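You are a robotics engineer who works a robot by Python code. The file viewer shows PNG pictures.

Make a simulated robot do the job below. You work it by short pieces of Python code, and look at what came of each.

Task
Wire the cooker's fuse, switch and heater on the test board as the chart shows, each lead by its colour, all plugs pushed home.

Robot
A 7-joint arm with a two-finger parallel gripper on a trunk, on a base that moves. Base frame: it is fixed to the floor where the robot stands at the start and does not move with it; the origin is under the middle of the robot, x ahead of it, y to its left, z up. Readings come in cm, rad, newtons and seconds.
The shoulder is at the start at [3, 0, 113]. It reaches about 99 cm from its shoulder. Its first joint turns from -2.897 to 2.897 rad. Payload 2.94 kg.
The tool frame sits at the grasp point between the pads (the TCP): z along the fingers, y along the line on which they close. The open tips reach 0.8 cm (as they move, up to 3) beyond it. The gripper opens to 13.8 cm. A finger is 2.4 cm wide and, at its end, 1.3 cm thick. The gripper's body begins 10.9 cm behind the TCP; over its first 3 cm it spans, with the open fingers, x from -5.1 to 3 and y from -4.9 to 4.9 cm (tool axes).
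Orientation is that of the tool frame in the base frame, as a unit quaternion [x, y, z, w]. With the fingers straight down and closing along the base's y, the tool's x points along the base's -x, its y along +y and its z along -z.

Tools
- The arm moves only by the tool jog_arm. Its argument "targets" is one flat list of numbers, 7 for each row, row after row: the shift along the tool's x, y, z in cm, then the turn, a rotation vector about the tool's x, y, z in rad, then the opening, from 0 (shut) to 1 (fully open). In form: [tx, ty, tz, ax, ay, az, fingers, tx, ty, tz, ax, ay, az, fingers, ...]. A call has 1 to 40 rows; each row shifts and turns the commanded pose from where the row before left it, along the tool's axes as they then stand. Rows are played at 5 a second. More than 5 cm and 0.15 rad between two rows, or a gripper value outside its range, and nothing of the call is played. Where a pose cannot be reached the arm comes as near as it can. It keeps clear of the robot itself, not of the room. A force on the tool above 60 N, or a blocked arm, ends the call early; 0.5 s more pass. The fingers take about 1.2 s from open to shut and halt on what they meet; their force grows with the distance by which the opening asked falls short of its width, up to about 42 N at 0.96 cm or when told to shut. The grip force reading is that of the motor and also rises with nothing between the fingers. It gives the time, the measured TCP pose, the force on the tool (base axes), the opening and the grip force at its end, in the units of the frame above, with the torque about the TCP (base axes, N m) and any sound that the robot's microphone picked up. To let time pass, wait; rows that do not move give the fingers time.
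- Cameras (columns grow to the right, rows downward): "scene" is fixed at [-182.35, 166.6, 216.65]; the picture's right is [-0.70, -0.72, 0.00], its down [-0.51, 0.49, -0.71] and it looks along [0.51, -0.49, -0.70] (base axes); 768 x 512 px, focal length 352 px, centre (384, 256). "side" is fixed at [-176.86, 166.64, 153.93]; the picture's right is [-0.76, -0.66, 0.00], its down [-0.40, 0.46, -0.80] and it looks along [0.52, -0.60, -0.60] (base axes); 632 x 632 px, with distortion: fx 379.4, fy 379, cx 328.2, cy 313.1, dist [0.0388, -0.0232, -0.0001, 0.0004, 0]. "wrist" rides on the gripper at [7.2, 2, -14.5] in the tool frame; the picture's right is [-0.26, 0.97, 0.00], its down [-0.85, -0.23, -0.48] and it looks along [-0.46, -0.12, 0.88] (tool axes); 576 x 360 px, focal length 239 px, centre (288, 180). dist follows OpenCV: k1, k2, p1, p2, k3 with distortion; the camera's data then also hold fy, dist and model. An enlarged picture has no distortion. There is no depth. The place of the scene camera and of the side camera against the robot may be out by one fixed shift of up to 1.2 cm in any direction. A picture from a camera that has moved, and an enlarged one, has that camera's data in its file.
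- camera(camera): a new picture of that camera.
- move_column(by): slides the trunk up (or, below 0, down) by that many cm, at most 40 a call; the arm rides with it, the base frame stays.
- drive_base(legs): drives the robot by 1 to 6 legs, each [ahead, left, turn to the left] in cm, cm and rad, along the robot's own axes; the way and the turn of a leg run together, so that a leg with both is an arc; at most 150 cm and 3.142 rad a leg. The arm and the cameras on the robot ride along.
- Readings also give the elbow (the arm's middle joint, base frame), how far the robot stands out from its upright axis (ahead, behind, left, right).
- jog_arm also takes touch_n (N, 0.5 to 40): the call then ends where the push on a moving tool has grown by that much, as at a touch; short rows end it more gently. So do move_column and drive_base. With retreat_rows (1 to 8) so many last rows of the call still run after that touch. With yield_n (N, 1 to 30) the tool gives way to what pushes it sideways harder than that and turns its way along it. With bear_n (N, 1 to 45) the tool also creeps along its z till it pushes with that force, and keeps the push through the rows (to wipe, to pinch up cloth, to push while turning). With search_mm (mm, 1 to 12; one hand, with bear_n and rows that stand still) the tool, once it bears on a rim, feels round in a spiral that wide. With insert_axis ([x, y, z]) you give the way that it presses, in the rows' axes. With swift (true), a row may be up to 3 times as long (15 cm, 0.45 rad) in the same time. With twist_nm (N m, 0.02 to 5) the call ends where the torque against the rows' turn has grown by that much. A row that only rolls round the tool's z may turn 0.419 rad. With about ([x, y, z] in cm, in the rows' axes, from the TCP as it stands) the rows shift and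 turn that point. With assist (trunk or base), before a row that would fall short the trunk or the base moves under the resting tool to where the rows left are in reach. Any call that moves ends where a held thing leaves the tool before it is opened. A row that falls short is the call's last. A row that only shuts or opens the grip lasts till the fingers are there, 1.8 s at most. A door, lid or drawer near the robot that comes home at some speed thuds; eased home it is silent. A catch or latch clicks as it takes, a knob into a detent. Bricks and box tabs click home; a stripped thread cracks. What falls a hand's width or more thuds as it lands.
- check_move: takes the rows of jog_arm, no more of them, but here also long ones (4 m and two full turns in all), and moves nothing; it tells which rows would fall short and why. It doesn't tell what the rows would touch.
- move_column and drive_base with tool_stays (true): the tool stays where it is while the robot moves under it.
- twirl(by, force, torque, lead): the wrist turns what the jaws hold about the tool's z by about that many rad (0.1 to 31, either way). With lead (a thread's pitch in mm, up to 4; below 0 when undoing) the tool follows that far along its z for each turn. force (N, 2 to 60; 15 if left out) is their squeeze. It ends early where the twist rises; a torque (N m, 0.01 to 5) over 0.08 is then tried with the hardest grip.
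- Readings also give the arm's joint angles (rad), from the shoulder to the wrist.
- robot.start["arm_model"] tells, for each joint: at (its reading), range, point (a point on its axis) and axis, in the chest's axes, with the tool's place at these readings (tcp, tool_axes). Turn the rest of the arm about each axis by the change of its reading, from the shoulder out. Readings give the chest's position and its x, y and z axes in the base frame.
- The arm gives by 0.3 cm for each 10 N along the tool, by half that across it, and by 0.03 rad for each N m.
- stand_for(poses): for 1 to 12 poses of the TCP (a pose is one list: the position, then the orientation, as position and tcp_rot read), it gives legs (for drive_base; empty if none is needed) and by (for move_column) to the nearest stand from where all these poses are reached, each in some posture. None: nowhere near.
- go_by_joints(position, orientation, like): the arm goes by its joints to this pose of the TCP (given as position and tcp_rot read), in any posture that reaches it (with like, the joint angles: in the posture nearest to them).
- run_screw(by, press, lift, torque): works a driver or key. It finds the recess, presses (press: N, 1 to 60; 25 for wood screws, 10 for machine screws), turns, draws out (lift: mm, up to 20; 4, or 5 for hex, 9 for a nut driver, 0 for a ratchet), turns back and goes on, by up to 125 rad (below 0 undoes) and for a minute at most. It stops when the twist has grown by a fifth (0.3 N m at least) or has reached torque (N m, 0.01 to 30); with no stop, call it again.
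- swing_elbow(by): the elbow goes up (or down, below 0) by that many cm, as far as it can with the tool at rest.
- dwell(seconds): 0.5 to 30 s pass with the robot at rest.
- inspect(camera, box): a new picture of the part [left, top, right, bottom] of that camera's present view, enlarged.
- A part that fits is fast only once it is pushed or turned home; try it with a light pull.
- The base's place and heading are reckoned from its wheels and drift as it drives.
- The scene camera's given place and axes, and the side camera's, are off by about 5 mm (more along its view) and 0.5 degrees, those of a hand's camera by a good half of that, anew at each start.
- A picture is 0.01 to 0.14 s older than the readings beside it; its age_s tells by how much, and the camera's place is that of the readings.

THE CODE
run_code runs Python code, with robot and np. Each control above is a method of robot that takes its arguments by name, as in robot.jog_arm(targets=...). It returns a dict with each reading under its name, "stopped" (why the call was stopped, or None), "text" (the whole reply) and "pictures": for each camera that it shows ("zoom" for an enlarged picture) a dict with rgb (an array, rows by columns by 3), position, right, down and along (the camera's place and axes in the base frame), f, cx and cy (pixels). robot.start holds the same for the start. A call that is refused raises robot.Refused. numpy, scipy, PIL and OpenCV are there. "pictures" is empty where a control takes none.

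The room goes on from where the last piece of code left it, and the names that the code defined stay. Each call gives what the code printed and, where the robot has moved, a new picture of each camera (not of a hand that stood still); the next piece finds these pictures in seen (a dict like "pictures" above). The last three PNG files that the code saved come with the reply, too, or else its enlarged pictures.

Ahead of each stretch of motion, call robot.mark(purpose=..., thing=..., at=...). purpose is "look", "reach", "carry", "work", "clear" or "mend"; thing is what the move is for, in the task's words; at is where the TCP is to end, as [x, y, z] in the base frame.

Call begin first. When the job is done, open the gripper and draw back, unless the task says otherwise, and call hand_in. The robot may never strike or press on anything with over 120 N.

Request:
begin()

```text
The code runs in /workdir/runs/start0.
time: 0.0
position: [39.87, -16.58, 122.97]
tcp_rot: [0.0, 1.0, -0.001, 0.001]
force: [0.4, -0.5, -0.2]
wrist_torque: [0.0, -0.05, -0.01]
grip_width: 13.79
finger_force: 0.1
joint angles: [0.302, 0.054, -0.126, 1.574, 0.007, 1.515, -0.429]
elbow: [8.27, -1.83, 148.75]
trunk travel left (down, up): [-35.0, 10.4]
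robot x, y, heading: [0.02, -0.21, -0.0]
stands out: [45.0, 28.3, 28.3, 28.3]
chest position: [-0.0, 0.01, 112.95]
chest axes: [[1.0, 0.0, 0.0], [0.0, 1.0, 0.0], [0.0, 0.0, 1.0]]
at 0 s; pictures: scene, wrist, side
```

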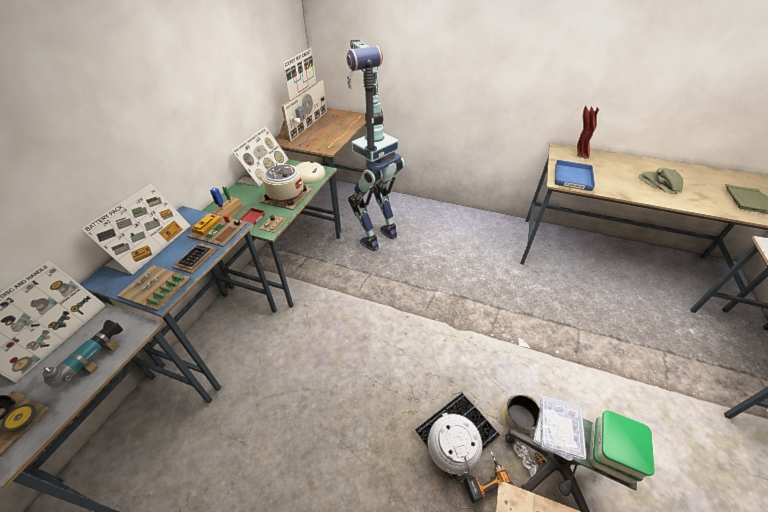

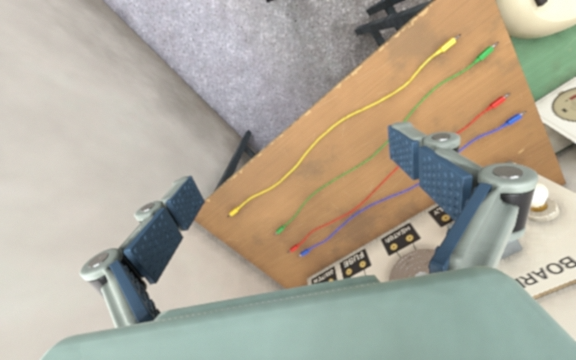

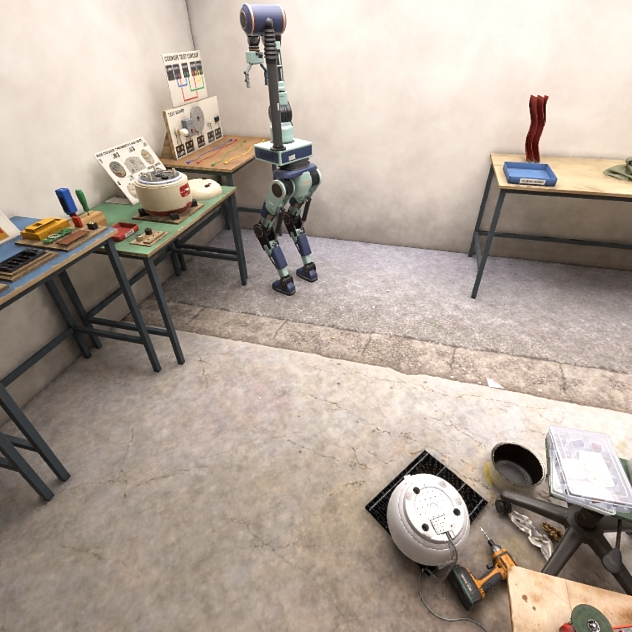

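```python
print(robot.start.keys())
print(robot.start['arm_model'])
for k,v in robot.start['pictures'].items():
    print(k,{a:b for a,b in v.items() if a!='rgb'})
from PIL import Image
def save(p,name):
    Image.fromarray(p['rgb']).save(name)
z1=robot.inspect(camera='side',box=[150,40,250,140])
z2=robot.inspect(camera='side',box=[150,85,270,185])
z3=robot.inspect(camera='scene',box=[270,40,380,170])
for i,z in enumerate([z1,z2,z3]):
    p=z['pictures']['zoom']; print({a:b for a,b in p.items() if a!='rgb'},p['rgb'].shape); save(p,f'z{i}.png')
```

```text
dict_keys(['stopped', 'text', 'time', 'position', 'tcp_rot', 'force', 'wrist_torque', 'grip_width', 'finger_force', 'joint angles', 'elbow', 'trunk travel left (down, up)', 'robot x, y, heading', 'stands out', 'chest position', 'chest axes', 'pictures', 'arm_model'])
{'at': [0.30264, 0.05411, -0.12636, 1.57394, 0.00681, 1.51407, -0.42935], 'range': [[-2.86234, 2.86234], [-1.46608, 2.05949], [-2.56563, 2.56563], [0.03491, 2.56563], [-2.86234, 2.86234], [-2.00713, 2.00713], [-3.00197, 3.00197]], 'point': [[3.0, 0.0, -14.0], [3.0, 0.0, 0.0], [3.56, -0.17, 10.78], [7.96, -2.0, 35.76], [18.32, -6.72, 38.54], [39.92, -16.61, 37.2], [39.92, -16.61, 30.2]], 'axis': [[0.0, 0.0, -1.0], [0.2981, 0.9545, 0.0], [0.0516, -0.0161, 0.9985], [0.4159, 0.9094, -0.0068], [0.9078, -0.4156, -0.0567], [0.4162, 0.9093, 0.0], [0.0, 0.0, -1.0]], 'slides': [False, False, False, False, False, False, False], 'tcp': [39.92, -16.61, 10.0], 'tool_axes': [[-1.0, 0.0, 0.0], [0.0, 1.0, 0.0], [0.0, 0.0, -1.0]]}
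scene {'position': array([-182.35,  166.6 ,  216.65]), 'right': array([-0.6954, -0.7186,  0.    ]), 'down': array([-0.505 ,  0.4888, -0.7113]), 'along': array([ 0.5112, -0.4947, -0.7028]), 'f': 351.6, 'cx': 384.0, 'cy': 256.0, 'age_s': 0.029}
wrist {'position': array([ 32.64, -14.67, 137.6 ]), 'right': array([0.2613, 0.9653, 0.0011]), 'down': array([ 0.8485, -0.2302,  0.4766]), 'along': array([ 0.4603, -0.1236, -0.8791]), 'f': 239.2, 'cx': 288.0, 'cy': 180.0, 'age_s': 0.029}
side {'position': array([-176.86,  166.64,  153.93]), 'right': array([-0.7555, -0.6551,  0.    ]), 'down': array([-0.3957,  0.4563, -0.797 ]), 'along': array([ 0.5222, -0.6021, -0.604 ]), 'f': 379.4, 'cx': 328.2, 'cy': 313.1, 'fy': 379.0, 'dist': array([ 0.0388, -0.0232, -0.0001,  0.0004,  0.    ]), 'model': 'radial', 'age_s': 0.042}
{'position': array([-176.86,  166.64,  153.93]), 'right': array([-0.7555, -0.6551,  0.    ]), 'down': array([-0.3957,  0.4563, -0.797 ]), 'along': array([ 0.5222, -0.6021, -0.604 ]), 'f': 2422.3, 'cx': 1124.6, 'cy': 1722.9, 'age_s': 0.042} (632, 632, 3)
{'position': array([-176.86,  166.64,  153.93]), 'right': array([-0.7555, -0.6551,  0.    ]), 'down': array([-0.3957,  0.4563, -0.797 ]), 'along': array([ 0.5222, -0.6021, -0.604 ]), 'f': 2016.3, 'cx': 937.8, 'cy': 1253.2, 'age_s': 0.042} (632, 632, 3)
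{'position': array([-182.35,  166.6 ,  216.65]), 'right': array([-0.6954, -0.7186,  0.    ]), 'down': array([-0.505 ,  0.4888, -0.7113]), 'along': array([ 0.5112, -0.4947, -0.7028]), 'f': 1384.9, 'cx': 616.4, 'cy': 850.7, 'age_s': 0.029} (512, 768, 3)
at 0 s; pictures: z0.png, z1.png, z2.png
```

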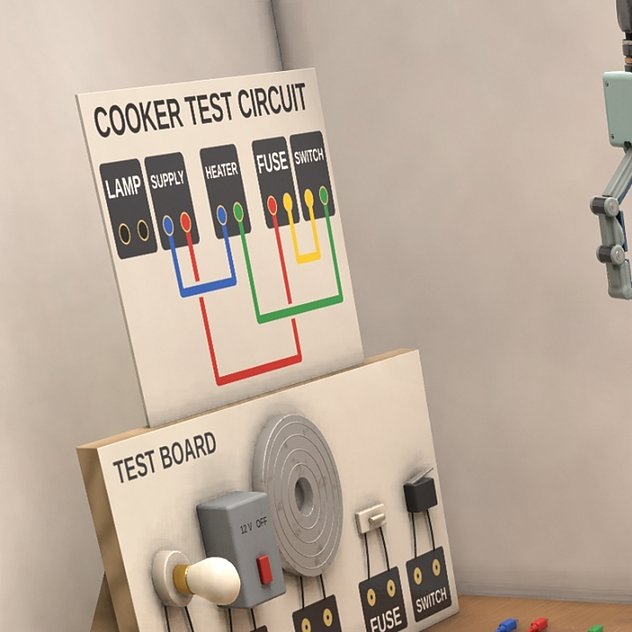

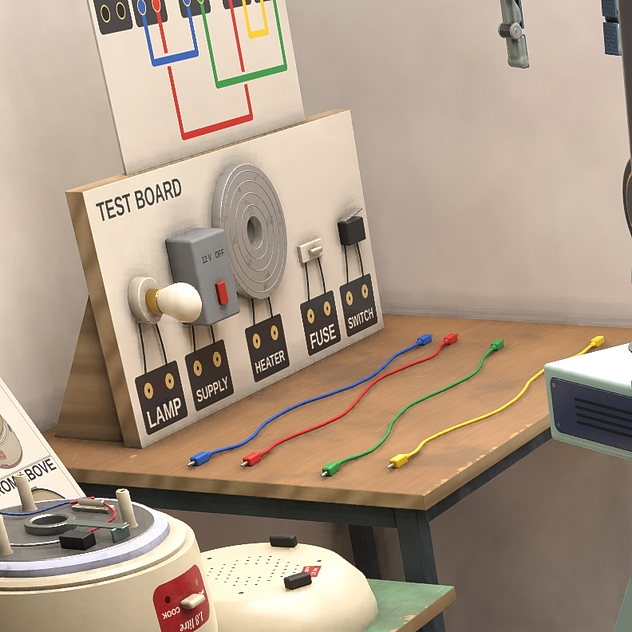

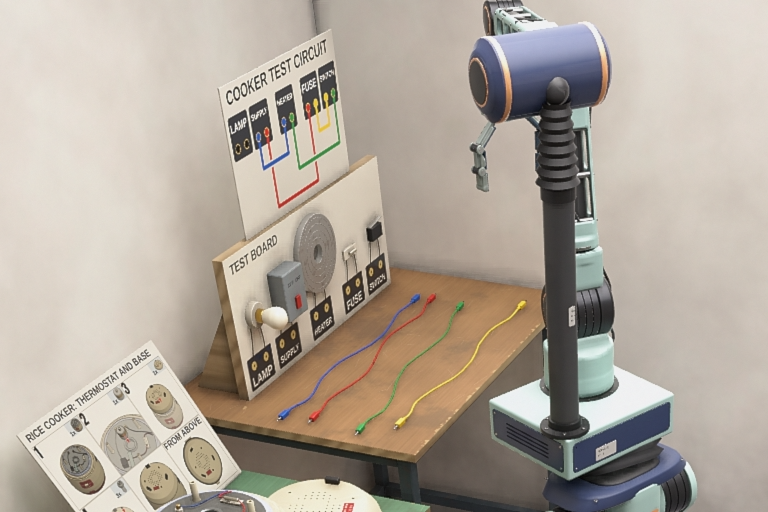

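```python
z1=robot.inspect(camera='wrist',box=[400,10,560,150])
z2=robot.inspect(camera='wrist',box=[200,180,380,300])
z3=robot.inspect(camera='wrist',box=[360,160,576,320])
for i,z in enumerate([z1,z2,z3]):
    p=z['pictures']['zoom']; print({a:b for a,b in p.items() if a!='rgb'},p['rgb'].shape); save(p,f'z{i}.png')
W0=[z['pictures']['zoom'] for z in (z1,z2,z3)]
```

```text
{'position': array([ 32.64, -14.67, 137.6 ]), 'right': array([0.2613, 0.9653, 0.0011]), 'down': array([ 0.8485, -0.2302,  0.4766]), 'along': array([ 0.4603, -0.1236, -0.8791]), 'f': 615.0, 'cx': -164.6, 'cy': 437.1, 'age_s': 0.029} (360, 576, 3)
{'position': array([ 32.64, -14.67, 137.6 ]), 'right': array([0.2613, 0.9653, 0.0011]), 'down': array([ 0.8485, -0.2302,  0.4766]), 'along': array([ 0.4603, -0.1236, -0.8791]), 'f': 717.5, 'cx': 282.0, 'cy': 0.0, 'age_s': 0.029} (360, 576, 3)
{'position': array([ 32.64, -14.67, 137.6 ]), 'right': array([0.2613, 0.9653, 0.0011]), 'down': array([ 0.8485, -0.2302,  0.4766]), 'along': array([ 0.4603, -0.1236, -0.8791]), 'f': 538.1, 'cx': -72.0, 'cy': 45.0, 'age_s': 0.029} (360, 576, 3)
at 0 s; pictures: z0.png, z1.png, z2.png
```

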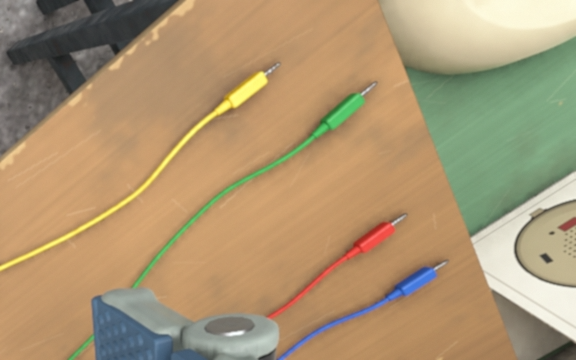

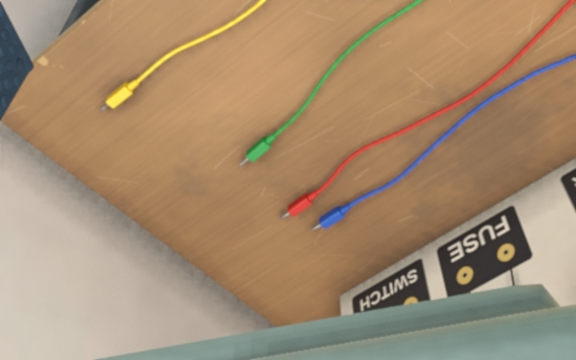

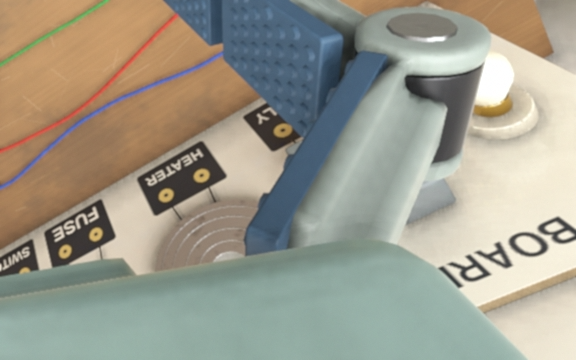

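```python
S1=robot.inspect(camera='side',box=[168,115,232,179])['pictures']['zoom']
S2=robot.inspect(camera='side',box=[205,110,269,174])['pictures']['zoom']
C1=robot.inspect(camera='scene',box=[280,95,376,159])['pictures']['zoom']
for i,p in enumerate([S1,S2,C1]):
    print({a:b for a,b in p.items() if a!='rgb'},p['rgb'].shape)
    im=Image.fromarray(p['rgb']); im=im.resize((im.width*2,im.height*2),Image.LANCZOS); im.save(f'z{i}.png')
```

```text
{'position': array([-176.86,  166.64,  153.93]), 'right': array([-0.7555, -0.6551,  0.    ]), 'down': array([-0.3957,  0.4563, -0.797 ]), 'along': array([ 0.5222, -0.6021, -0.604 ]), 'f': 3776.4, 'cx': 1580.3, 'cy': 1954.9, 'age_s': 0.042} (632, 632, 3)
{'position': array([-176.86,  166.64,  153.93]), 'right': array([-0.7555, -0.6551,  0.    ]), 'down': array([-0.3957,  0.4563, -0.797 ]), 'along': array([ 0.5222, -0.6021, -0.604 ]), 'f': 3771.5, 'cx': 1215.6, 'cy': 2003.5, 'age_s': 0.042} (632, 632, 3)
{'position': array([-182.35,  166.6 ,  216.65]), 'right': array([-0.6954, -0.7186,  0.    ]), 'down': array([-0.505 ,  0.4888, -0.7113]), 'along': array([ 0.5112, -0.4947, -0.7028]), 'f': 2813.1, 'cx': 832.0, 'cy': 1288.0, 'age_s': 0.029} (512, 768, 3)
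at 0 s; pictures: z0.png, z1.png, z2.png
```

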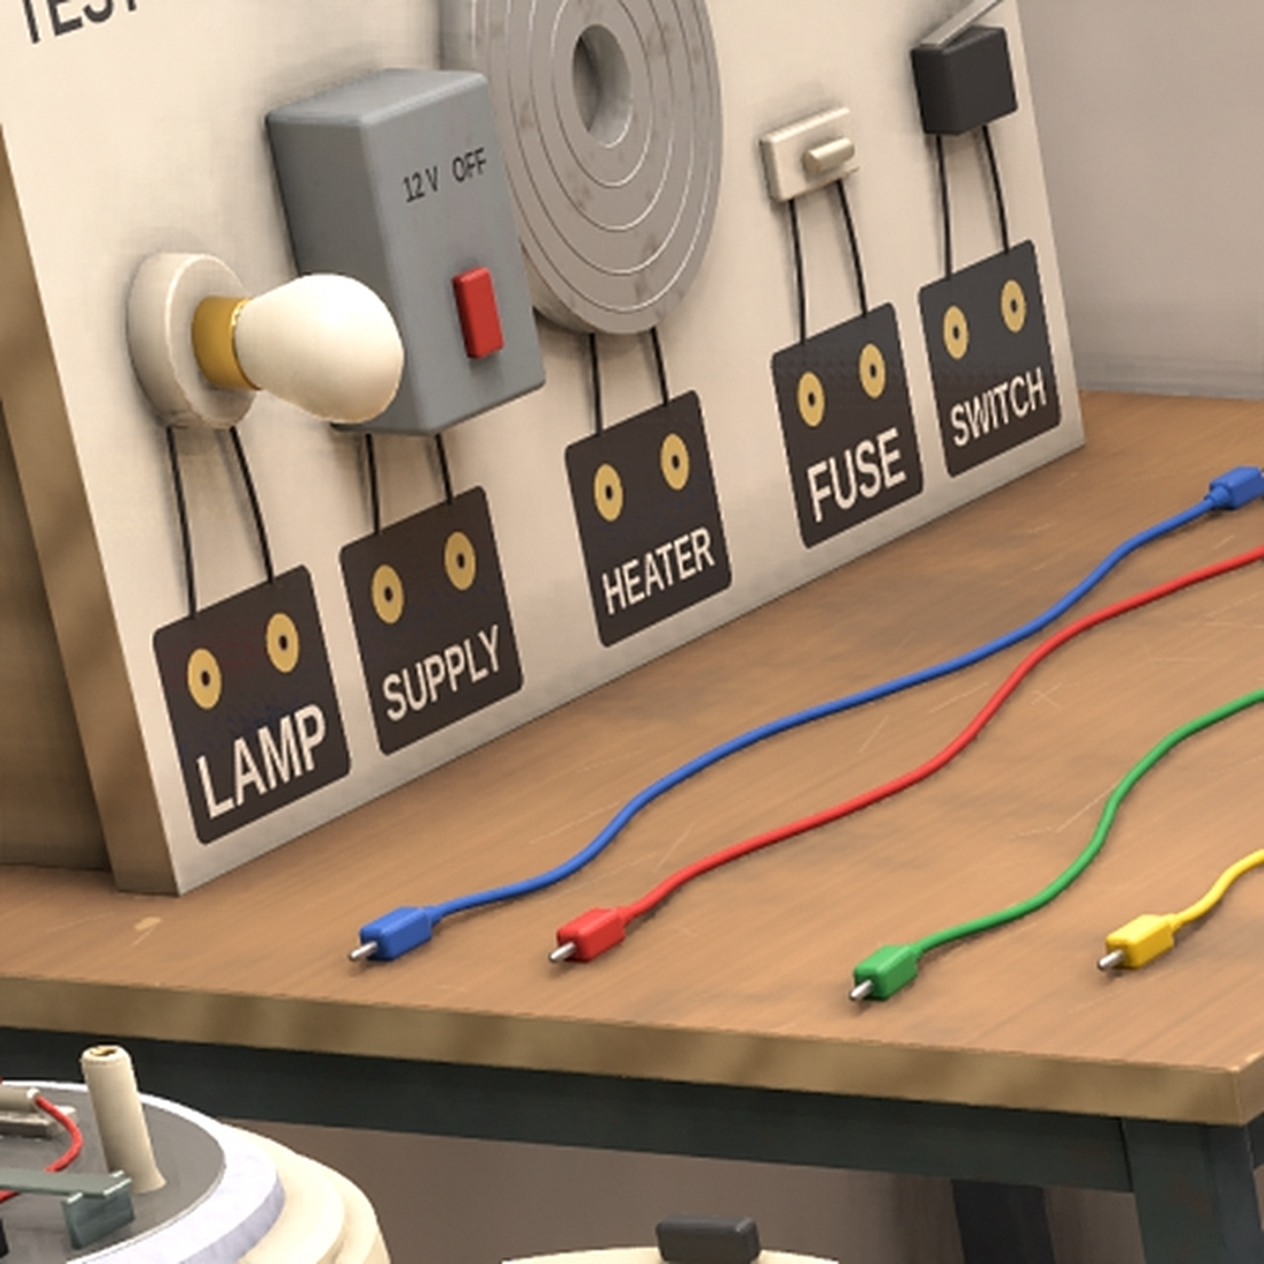

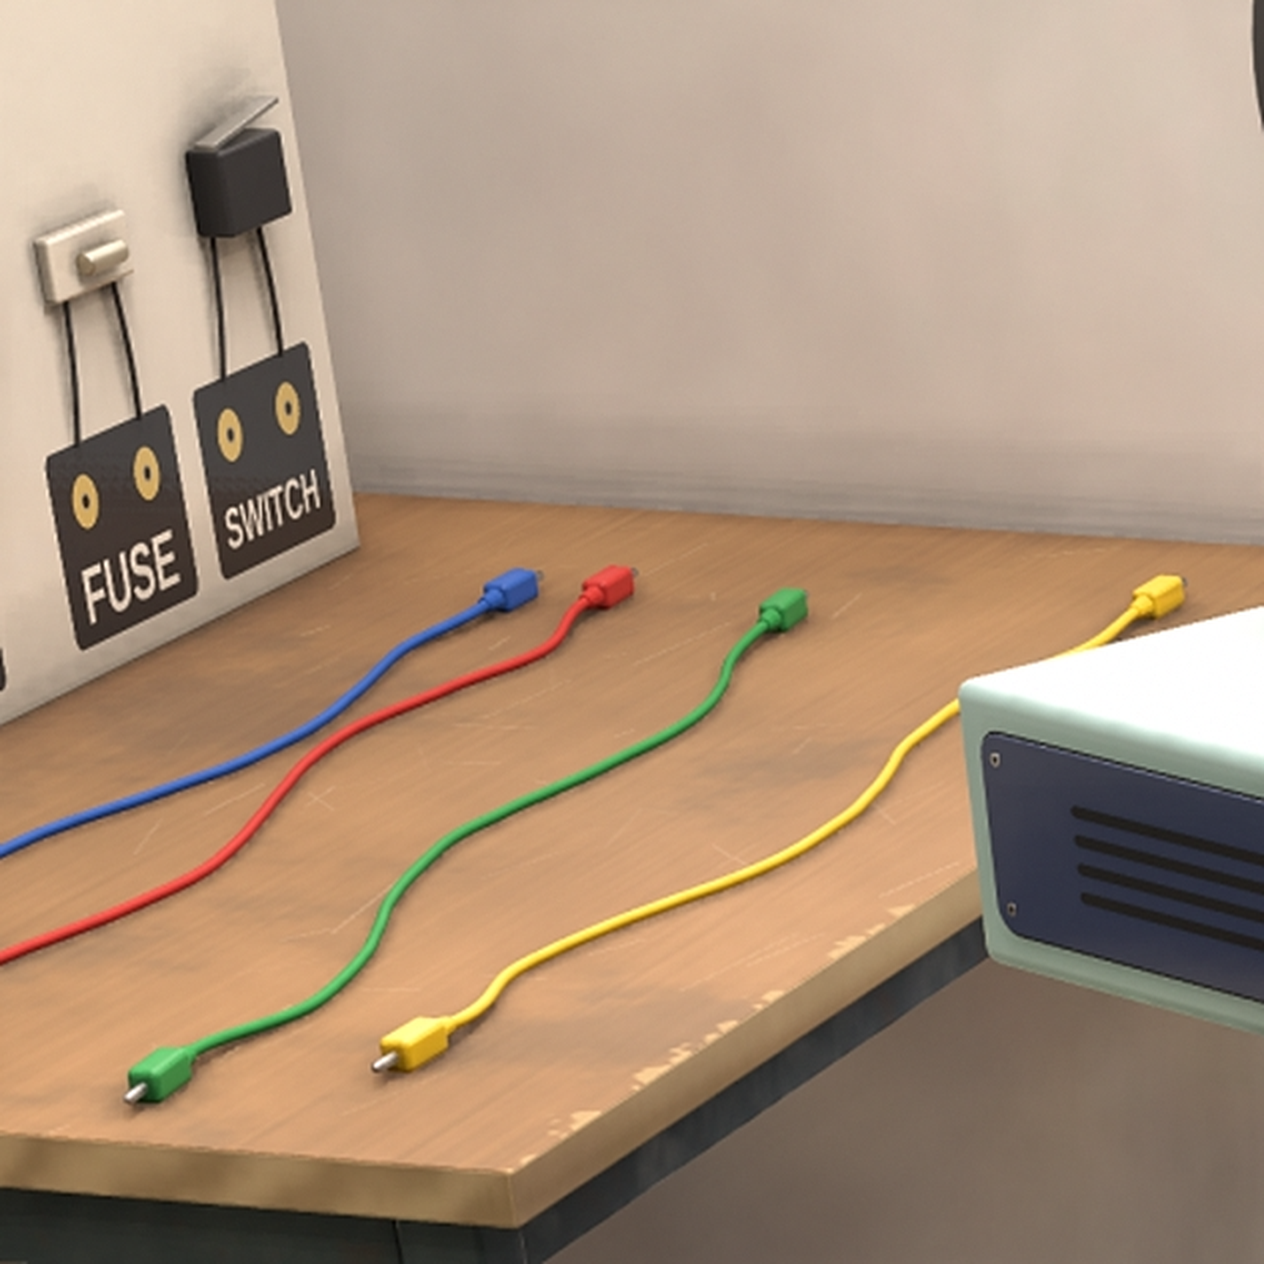

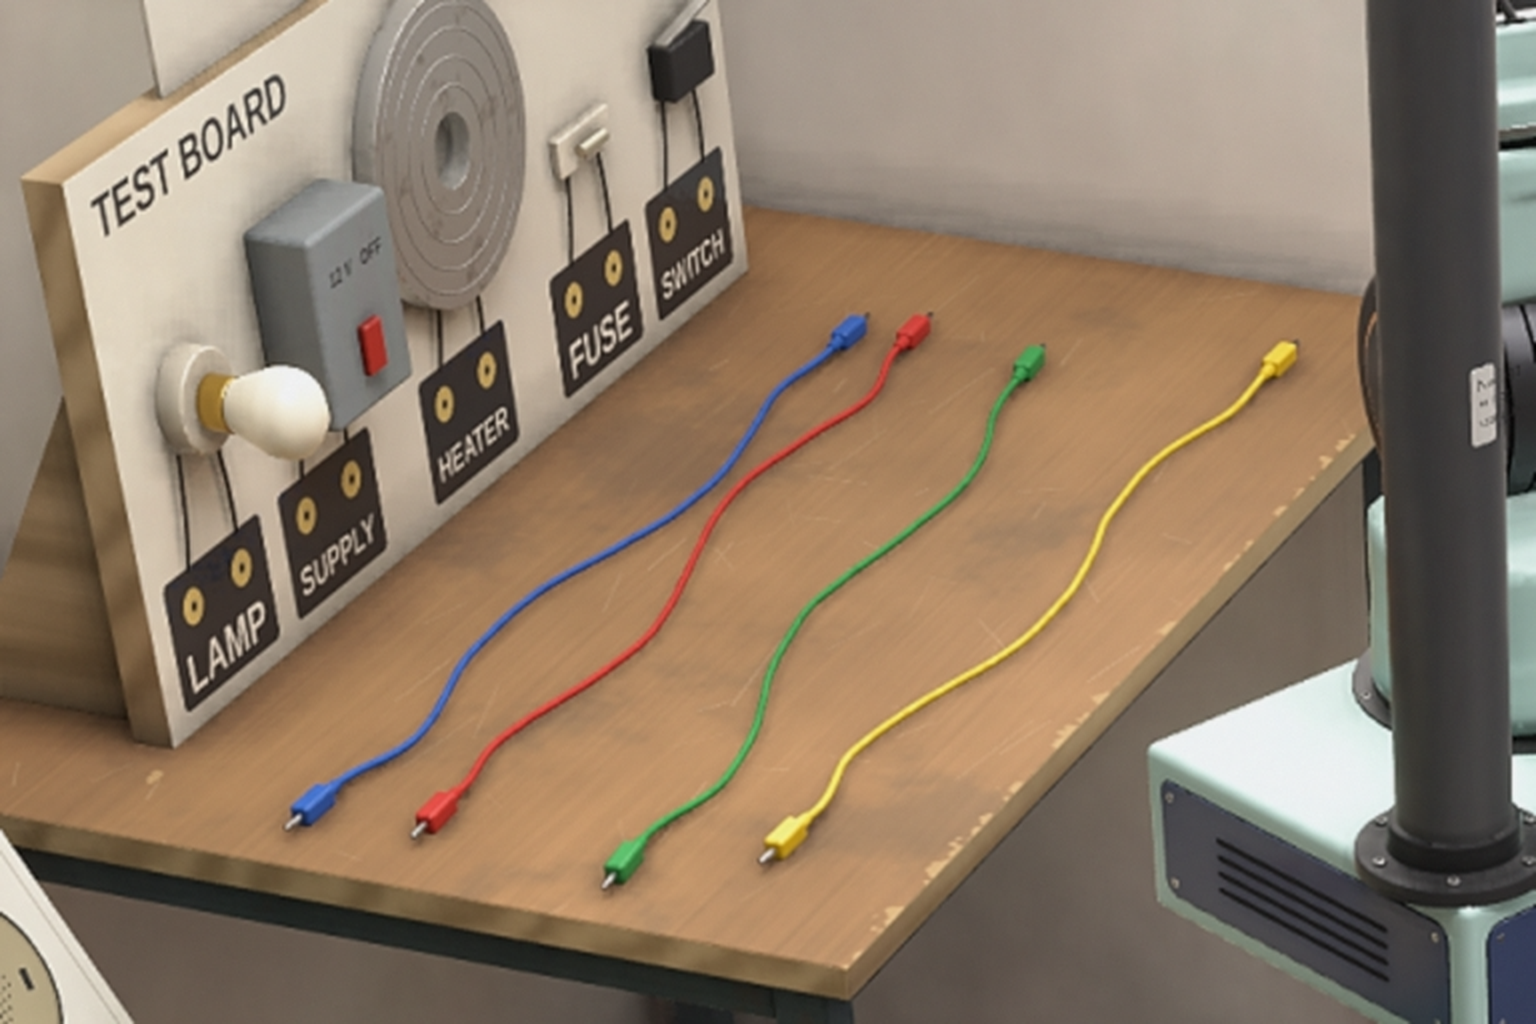

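```python
WA=robot.inspect(camera='wrist',box=[430,25,530,130])['pictures']['zoom']
WB=robot.inspect(camera='wrist',box=[220,195,330,265])['pictures']['zoom']
WC=robot.inspect(camera='wrist',box=[300,200,470,295])['pictures']['zoom']
for i,p in enumerate([WA,WB,WC]):
    print({a:b for a,b in p.items() if a!='rgb'},p['rgb'].shape)
    im=Image.fromarray(p['rgb']); im=im.resize((im.width*2,im.height*2),Image.LANCZOS); im.save(f'z{i}.png')
```

```text
{'position': array([ 32.64, -14.67, 137.6 ]), 'right': array([0.2613, 0.9653, 0.0011]), 'down': array([ 0.8485, -0.2302,  0.4766]), 'along': array([ 0.4603, -0.1236, -0.8791]), 'f': 820.0, 'cx': -370.3, 'cy': 531.4, 'age_s': 0.029} (360, 576, 3)
{'position': array([ 32.64, -14.67, 137.6 ]), 'right': array([0.2613, 0.9653, 0.0011]), 'down': array([ 0.8485, -0.2302,  0.4766]), 'along': array([ 0.4603, -0.1236, -0.8791]), 'f': 1230.0, 'cx': 354.9, 'cy': -77.1, 'age_s': 0.029} (360, 576, 3)
{'position': array([ 32.64, -14.67, 137.6 ]), 'right': array([0.2613, 0.9653, 0.0011]), 'down': array([ 0.8485, -0.2302,  0.4766]), 'along': array([ 0.4603, -0.1236, -0.8791]), 'f': 810.4, 'cx': -40.7, 'cy': -48.7, 'age_s': 0.029} (360, 576, 3)
at 0 s; pictures: z0.png, z1.png, z2.png
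```

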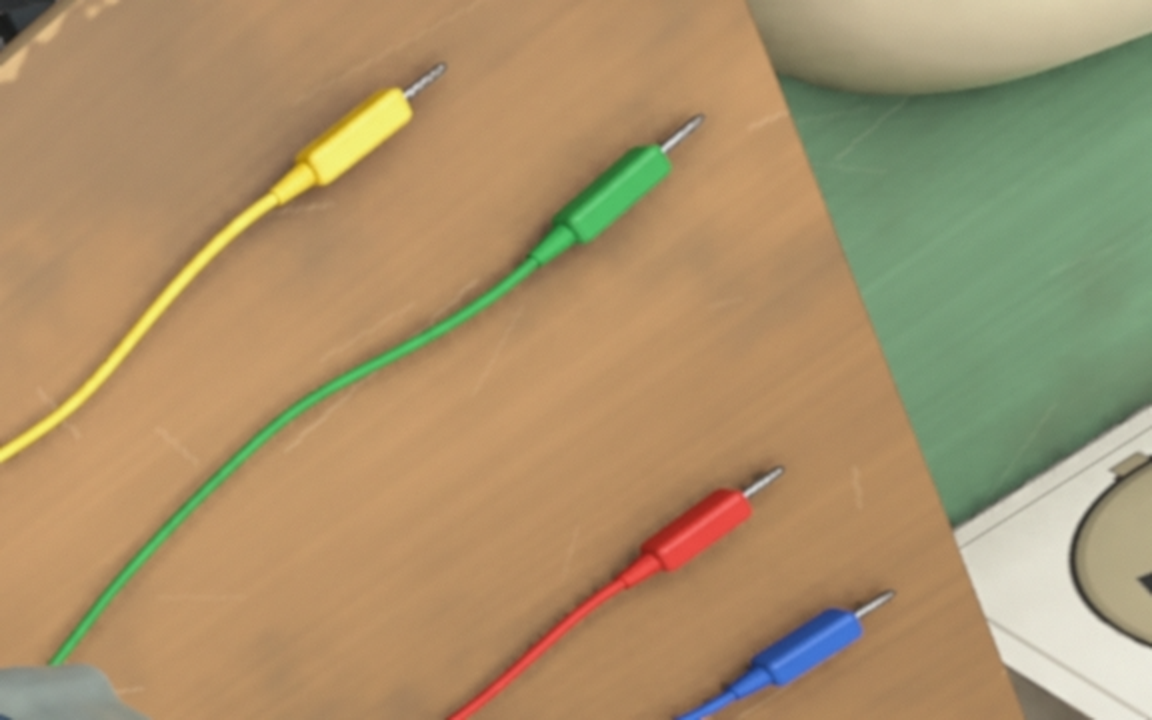

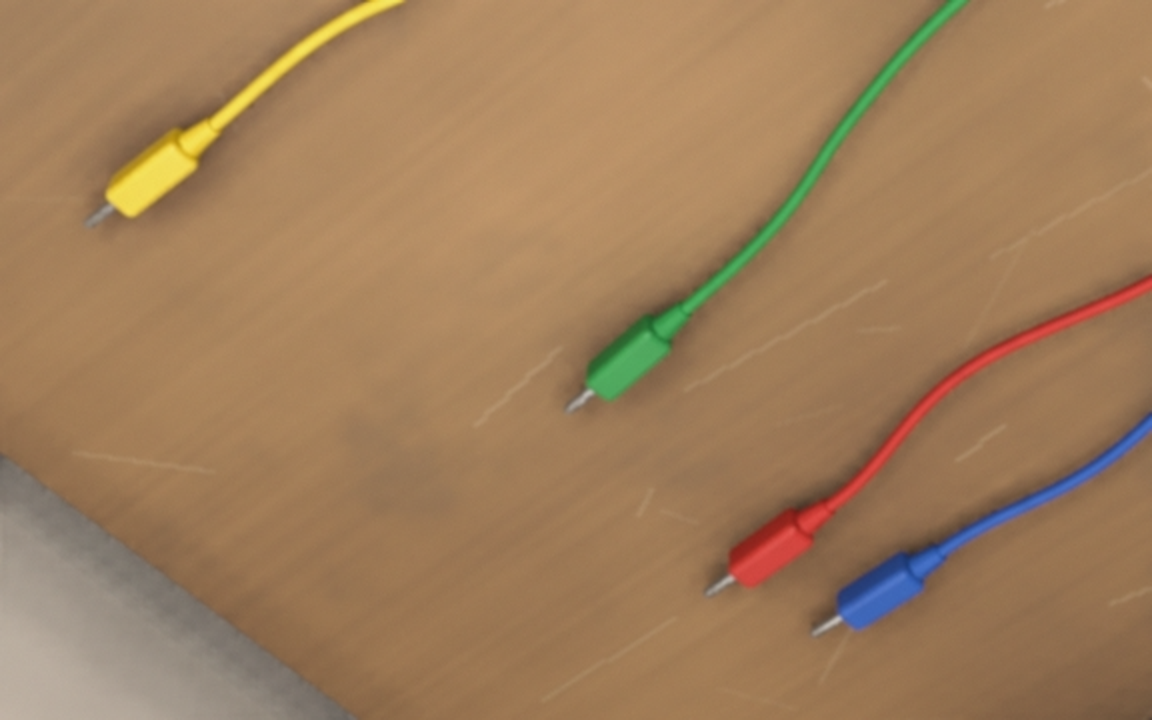

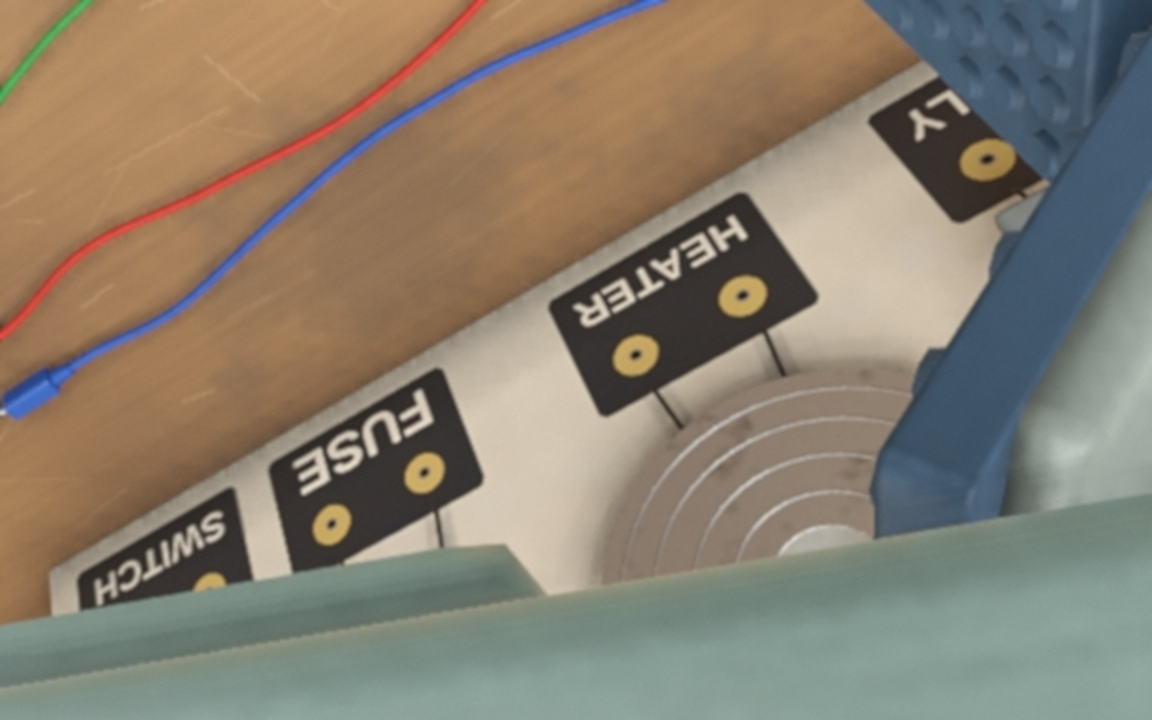

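```python
from scipy.spatial.transform import Rotation as Rot
from scipy.optimize import least_squares
np.set_printoptions(precision=3,suppress=True,linewidth=160)
def ray(p,u,v,s=1):
    u/=s; v/=s
    d=np.array(p['along'])+np.array(p['right'])*(u-p['cx'])/p['f']+np.array(p['down'])*(v-p['cy'])/p['f']
    return np.array(p['position'],float),d/np.linalg.norm(d)
def proj(p,X,s=1):
    d=np.asarray(X,float)-p['position']
    z=d@p['along']
    return np.stack([p['cx']+p['f']*(d@p['right'])/z,p['cy']+p['f']*(d@p['down'])/z],-1)*s
def tri(rays):
    A=np.zeros((3,3));b=np.zeros(3)
    for o,d in rays:
        M=np.eye(3)-np.outer(d,d);A+=M;b+=M@o
    X=np.linalg.solve(A,b)
    return X,[round(float(np.linalg.norm((np.eye(3)-np.outer(d,d))@(X-o))),2) for o,d in rays]
obs={
'tipYL':[(WA,444,67),(S1,1101,964),(C1,761,861)],
'tipGL':[(WA,702,118),(S1,853,996),(C1,604,886)],
'tipRL':[(WA,783,469),(S1,553,958),(C1,414,835)],
'tipBL':[(WA,892,594),(S1,352,956),(C1,287,828)],
'tipYR':[(WB,87,226),(S2,1186,580),(C1,1298,341)],
'tipRR':[(WB,707,595),(S2,636,571),(C1,931,313)],
'tipBR':[(WB,813,634),(S2,542,575),(C1,868,314)],
'supR':[(WC,987,160),(S1,460,560),(C1,351,479)],
'heatL':[(WC,742,296),(S1,608,492),(C1,444,404)],
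'heatR':[(WC,635,355),(S1,675,462),(C1,487,369)],
'fuseL':[(WC,424,472),(S1,811,399),(C1,574,299)],
'fuseR':[(WC,331,524),(S1,873,371),(C1,613,267)],
'cornerR':[(WC,51,570),(S1,1085,443),(C1,748,270)],
'supL':[(S1,388,594),(C1,306,516)],
'swL':[(S1,956,332),(C1,668,225)],
'swR':[(S1,1013,306),(C1,705,194)],
'lampL':[(S1,204,679),(C1,193,606)],
'lampR':[(S1,283,642),(C1,241,567)],
'cornerL':[(S1,179,894),(C1,173,747)],
}
P={}
for k,o in obs.items():
    X,e=tri([ray(p,u,v,2) for p,u,v in o]);P[k]=X;print(k,X,e)
```

```text
tipYL [38.118 18.969 81.239] [1.16, 1.44, 2.53]
tipGL [41.396 26.24  81.327] [1.26, 1.33, 2.56]
tipRL [52.482 29.947 81.377] [1.43, 1.28, 2.68]
tipBL [57.657 34.051 81.388] [1.48, 1.27, 2.72]
tipYR [ 68.836 -43.546  80.242] [1.08, 2.02, 3.02]
tipRR [ 86.245 -29.976  80.727] [1.55, 1.68, 3.2]
tipBR [ 88.603 -27.169  80.776] [1.59, 1.64, 3.19]
supR [79.129 14.441 86.704] [1.61, 1.42, 2.95]
heatL [83.705  5.246 86.642] [1.64, 1.49, 3.03]
heatR [85.83   0.909 86.626] [1.64, 1.51, 3.05]
fuseL [90.344 -8.251 86.593] [1.66, 1.58, 3.13]
fuseR [ 92.517 -12.581  86.559] [1.68, 1.58, 3.15]
cornerR [ 99.386 -26.443  80.55 ] [1.75, 1.69, 3.36]
supL [64.214 25.646 90.794] [1.56, 1.56]
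swL [80.338 -8.903 91.084] [1.79, 1.79]
swR [ 82.442 -13.001  91.041] [1.81, 1.81]
lampL [59.898 35.21  90.654] [1.51, 1.51]
lampR [61.776 31.15  90.713] [1.53, 1.53]
cornerL [58.15  38.701 85.098] [1.48, 1.48]
at 0 s; pictures: none, as the robot has not moved
```

```python
S0=robot.inspect(camera='side',box=[158,88,228,158])['pictures']['zoom']
C0=robot.inspect(camera='scene',box=[265,75,361,139])['pictures']['zoom']
G0=robot.inspect(camera='side',box=[215,10,305,100])['pictures']['zoom']
for i,p in enumerate([S0,C0,G0]):
    im=Image.fromarray(p['rgb']); im=im.resize((im.width*2,im.height*2),Image.LANCZOS); im.save(f'z{i}.png')
```

```text
at 0 s; pictures: z0.png, z1.png, z2.png
```

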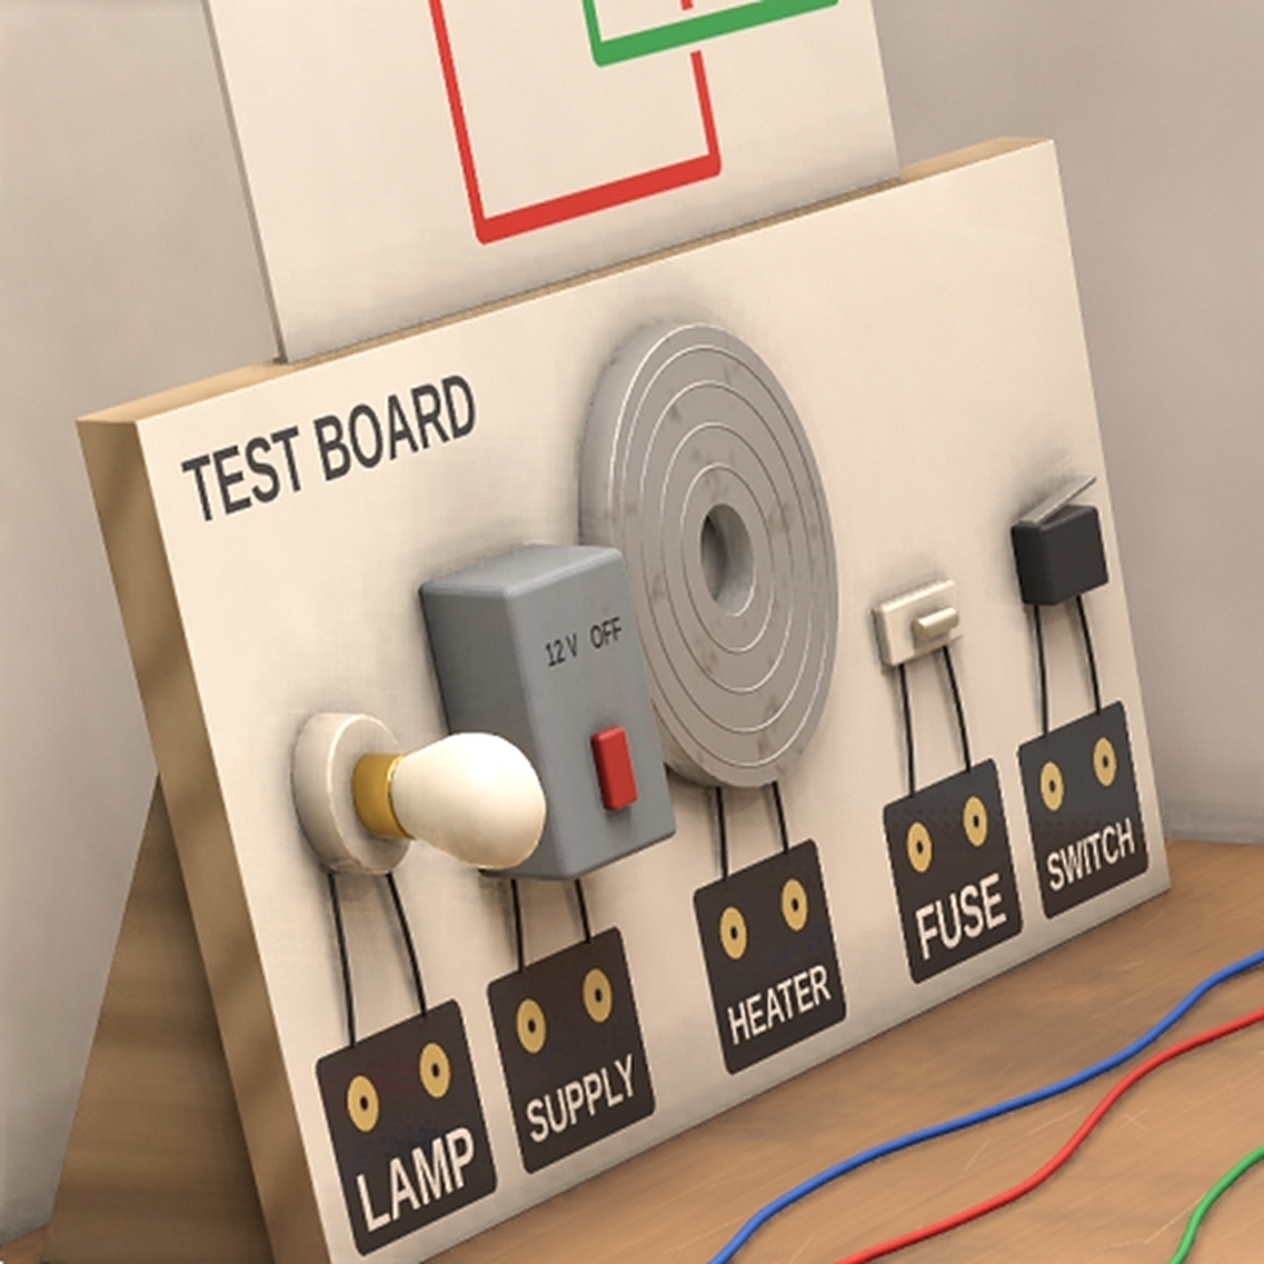

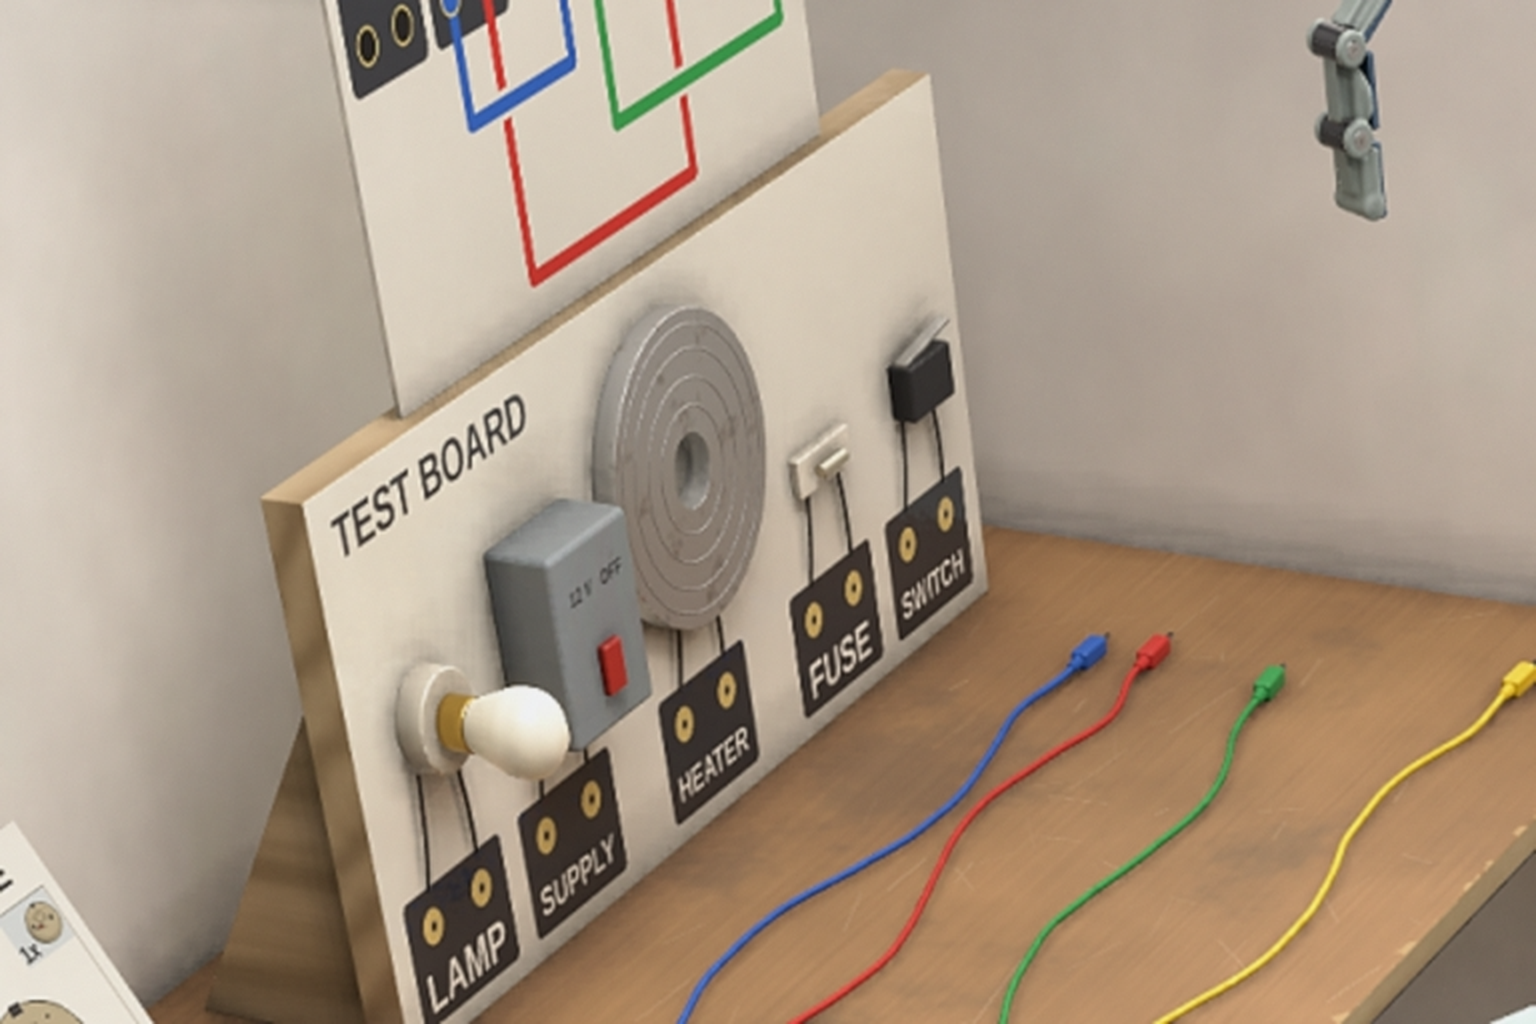

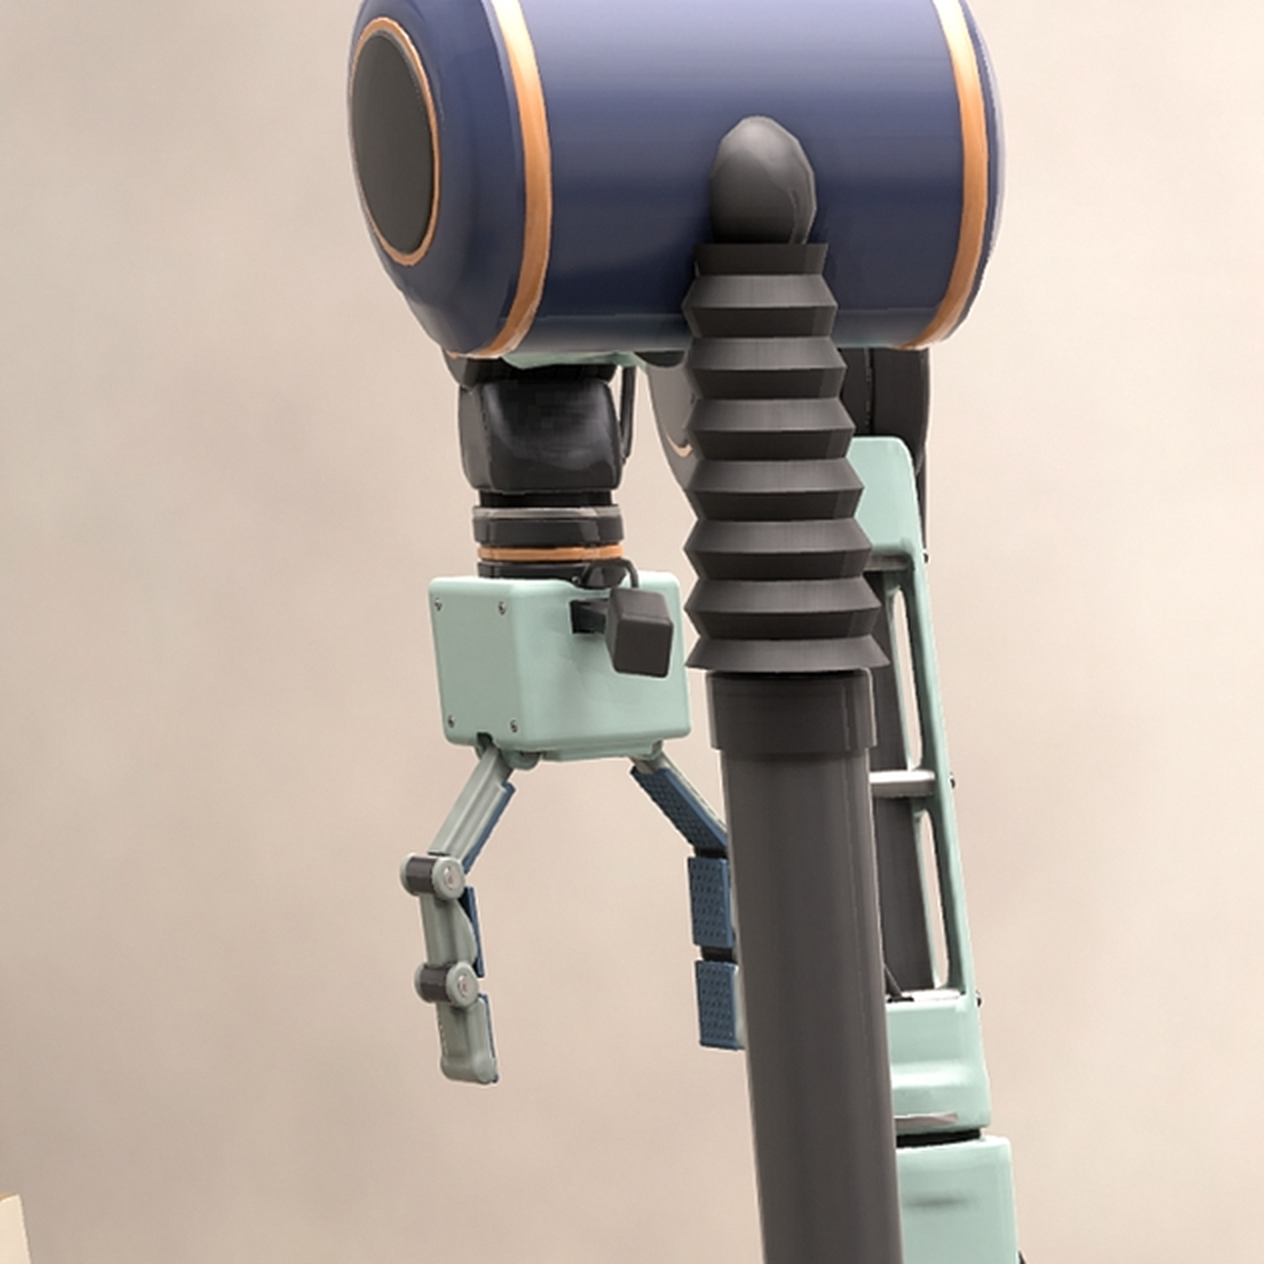

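```python
def camid(p):
    x=p['position']
    if x[0]<-180 and x[2]>200: return 'scene'
    if x[0]<-170 and x[1]>160: return 'side'
    return 'wrist'
def corr(p,c):
    R=Rot.from_rotvec(c[3:6]).as_matrix()
    q=dict(p); q['position']=np.array(p['position'])+c[:3]
    for k in('right','down','along'): q[k]=R@np.array(p[k])
    return q
obs['cornerTL']=[(S0,138,422),(C0,303,504)]
obs['cornerTR']=[(S0,1053,140),(C0,929,74)]
obs['tabcorner']=[(S2,512,1172),(C1,848,968)]
names=list(obs)
socks=['lampL','lampR','supL','supR','heatL','heatR','fuseL','fuseR','swL','swR']
def res(x):
    cs={'scene':x[0:6].copy(),'side':x[6:12].copy(),'wrist':x[12:18]}
    sh=x[18:21]; cs['scene'][:3]+=sh; cs['side'][:3]+=sh
    th,dn,zs,zt,lean=x[21:26]
    X=dict(zip(names,x[26:].reshape(-1,3)))
    r=[x[0:3]/0.5,x[3:6]/0.007,x[6:9]/0.5,x[9:12]/0.007,x[12:15]/0.25,x[15:18]/0.004,sh/0.7]
    for k,o in obs.items():
        for p,u,v in o:
            r.append((proj(corr(p,cs[camid(p)]),X[k],2)-[u,v])/1.5)
    n=np.array([np.cos(th),np.sin(th),lean])
    for k in socks: r.append([(X[k]@n-dn)/0.02,(X[k][2]-zs)/0.02])
    for k in names:
        if k.startswith('corner'): r.append([(X[k]@n-dn)/0.1])
        if k.startswith('tip'): r.append([(X[k][2]-zt)/0.05])
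    r.append([(X['cornerL'][2]-X['cornerR'][2])/0.05,(X['cornerL'][2]-X['tabcorner'][2])/0.1,(X['cornerTL'][2]-X['cornerTR'][2])/0.05])
    return np.concatenate([np.ravel(a) for a in r])
x0=np.r_[np.zeros(21),0.46,77,86,81,0,np.concatenate([P.get(k,[70,10,100]) for k in names])]
s=least_squares(res,x0); x=s.x
print(s.cost,x[:26])
th=x[21]; n=np.array([np.cos(th),np.sin(th),0]); t=np.array([-np.sin(th),np.cos(th),0])
X0=dict(zip(names,x[26:].reshape(-1,3)))
for k in names: print(k,X0[k],round(X0[k]@n,2),round(X0[k]@t,2))
CS={'scene':x[0:6].copy(),'side':x[6:12].copy(),'wrist':x[12:18]}
CS['scene'][:3]+=x[18:21];CS['side'][:3]+=x[18:21]
cov=np.linalg.inv(s.jac.T@s.jac); print(np.sqrt(np.diag(cov))[:32])
```

```text
7.999558142621572 [ 0.005  0.177  0.159 -0.006 -0.009  0.008 -0.005 -0.239 -0.105  0.    -0.003 -0.002  0.     0.015 -0.013 -0.004 -0.001 -0.003 -0.    -0.121  0.105  0.46
 78.032 88.096 82.704 -0.   ]
tipYL [39.063 18.595 82.717] 43.26 -0.68
tipGL [42.353 25.865 82.711] 49.43 4.37
tipRL [53.385 29.667 82.718] 61.01 2.88
tipBL [58.571 33.785 82.705] 67.48 4.27
tipYR [ 68.46  -42.505  82.71 ] 42.47 -68.48
tipRR [ 86.446 -29.596  82.693] 64.32 -64.9
tipBR [ 88.9   -26.876  82.677] 67.72 -63.55
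supR [79.98  14.345 88.098] 78.03 -22.66
heatL [84.519  5.189 88.097] 78.03 -32.88
heatR [86.656  0.873 88.095] 78.03 -37.69
fuseL [91.183 -8.264 88.096] 78.03 -47.89
fuseR [ 93.323 -12.58   88.095] 78.03 -52.71
cornerR [100.141 -26.375  82.216] 78.02 -68.1
supL [77.855 18.628 88.093] 78.03 -17.88
swL [ 96.287 -18.565  88.096] 78.03 -59.39
swR [ 98.393 -22.812  88.097] 78.03 -64.13
lampL [72.729 28.975 88.093] 78.03 -6.33
lampR [74.893 24.611 88.096] 78.03 -11.2
cornerL [70.969 32.582 82.211] 78.06 -2.32
cornerTL [ 70.964  32.532 111.038] 78.03 -2.36
cornerTR [100.208 -26.461 111.04 ] 78.04 -68.2
tabcorner [28.095 21.671 82.169] 34.8 6.94
[0.396 0.372 0.4   0.001 0.002 0.002 0.392 0.366 0.361 0.001 0.002 0.002 0.248 0.247 0.242 0.002 0.003 0.003 0.643 0.628 0.485 0.003 0.886 0.332 0.333 0.009
 0.317 0.293 0.33  0.326 0.303 0.331]
at 0 s; pictures: none, as the robot has not moved
```

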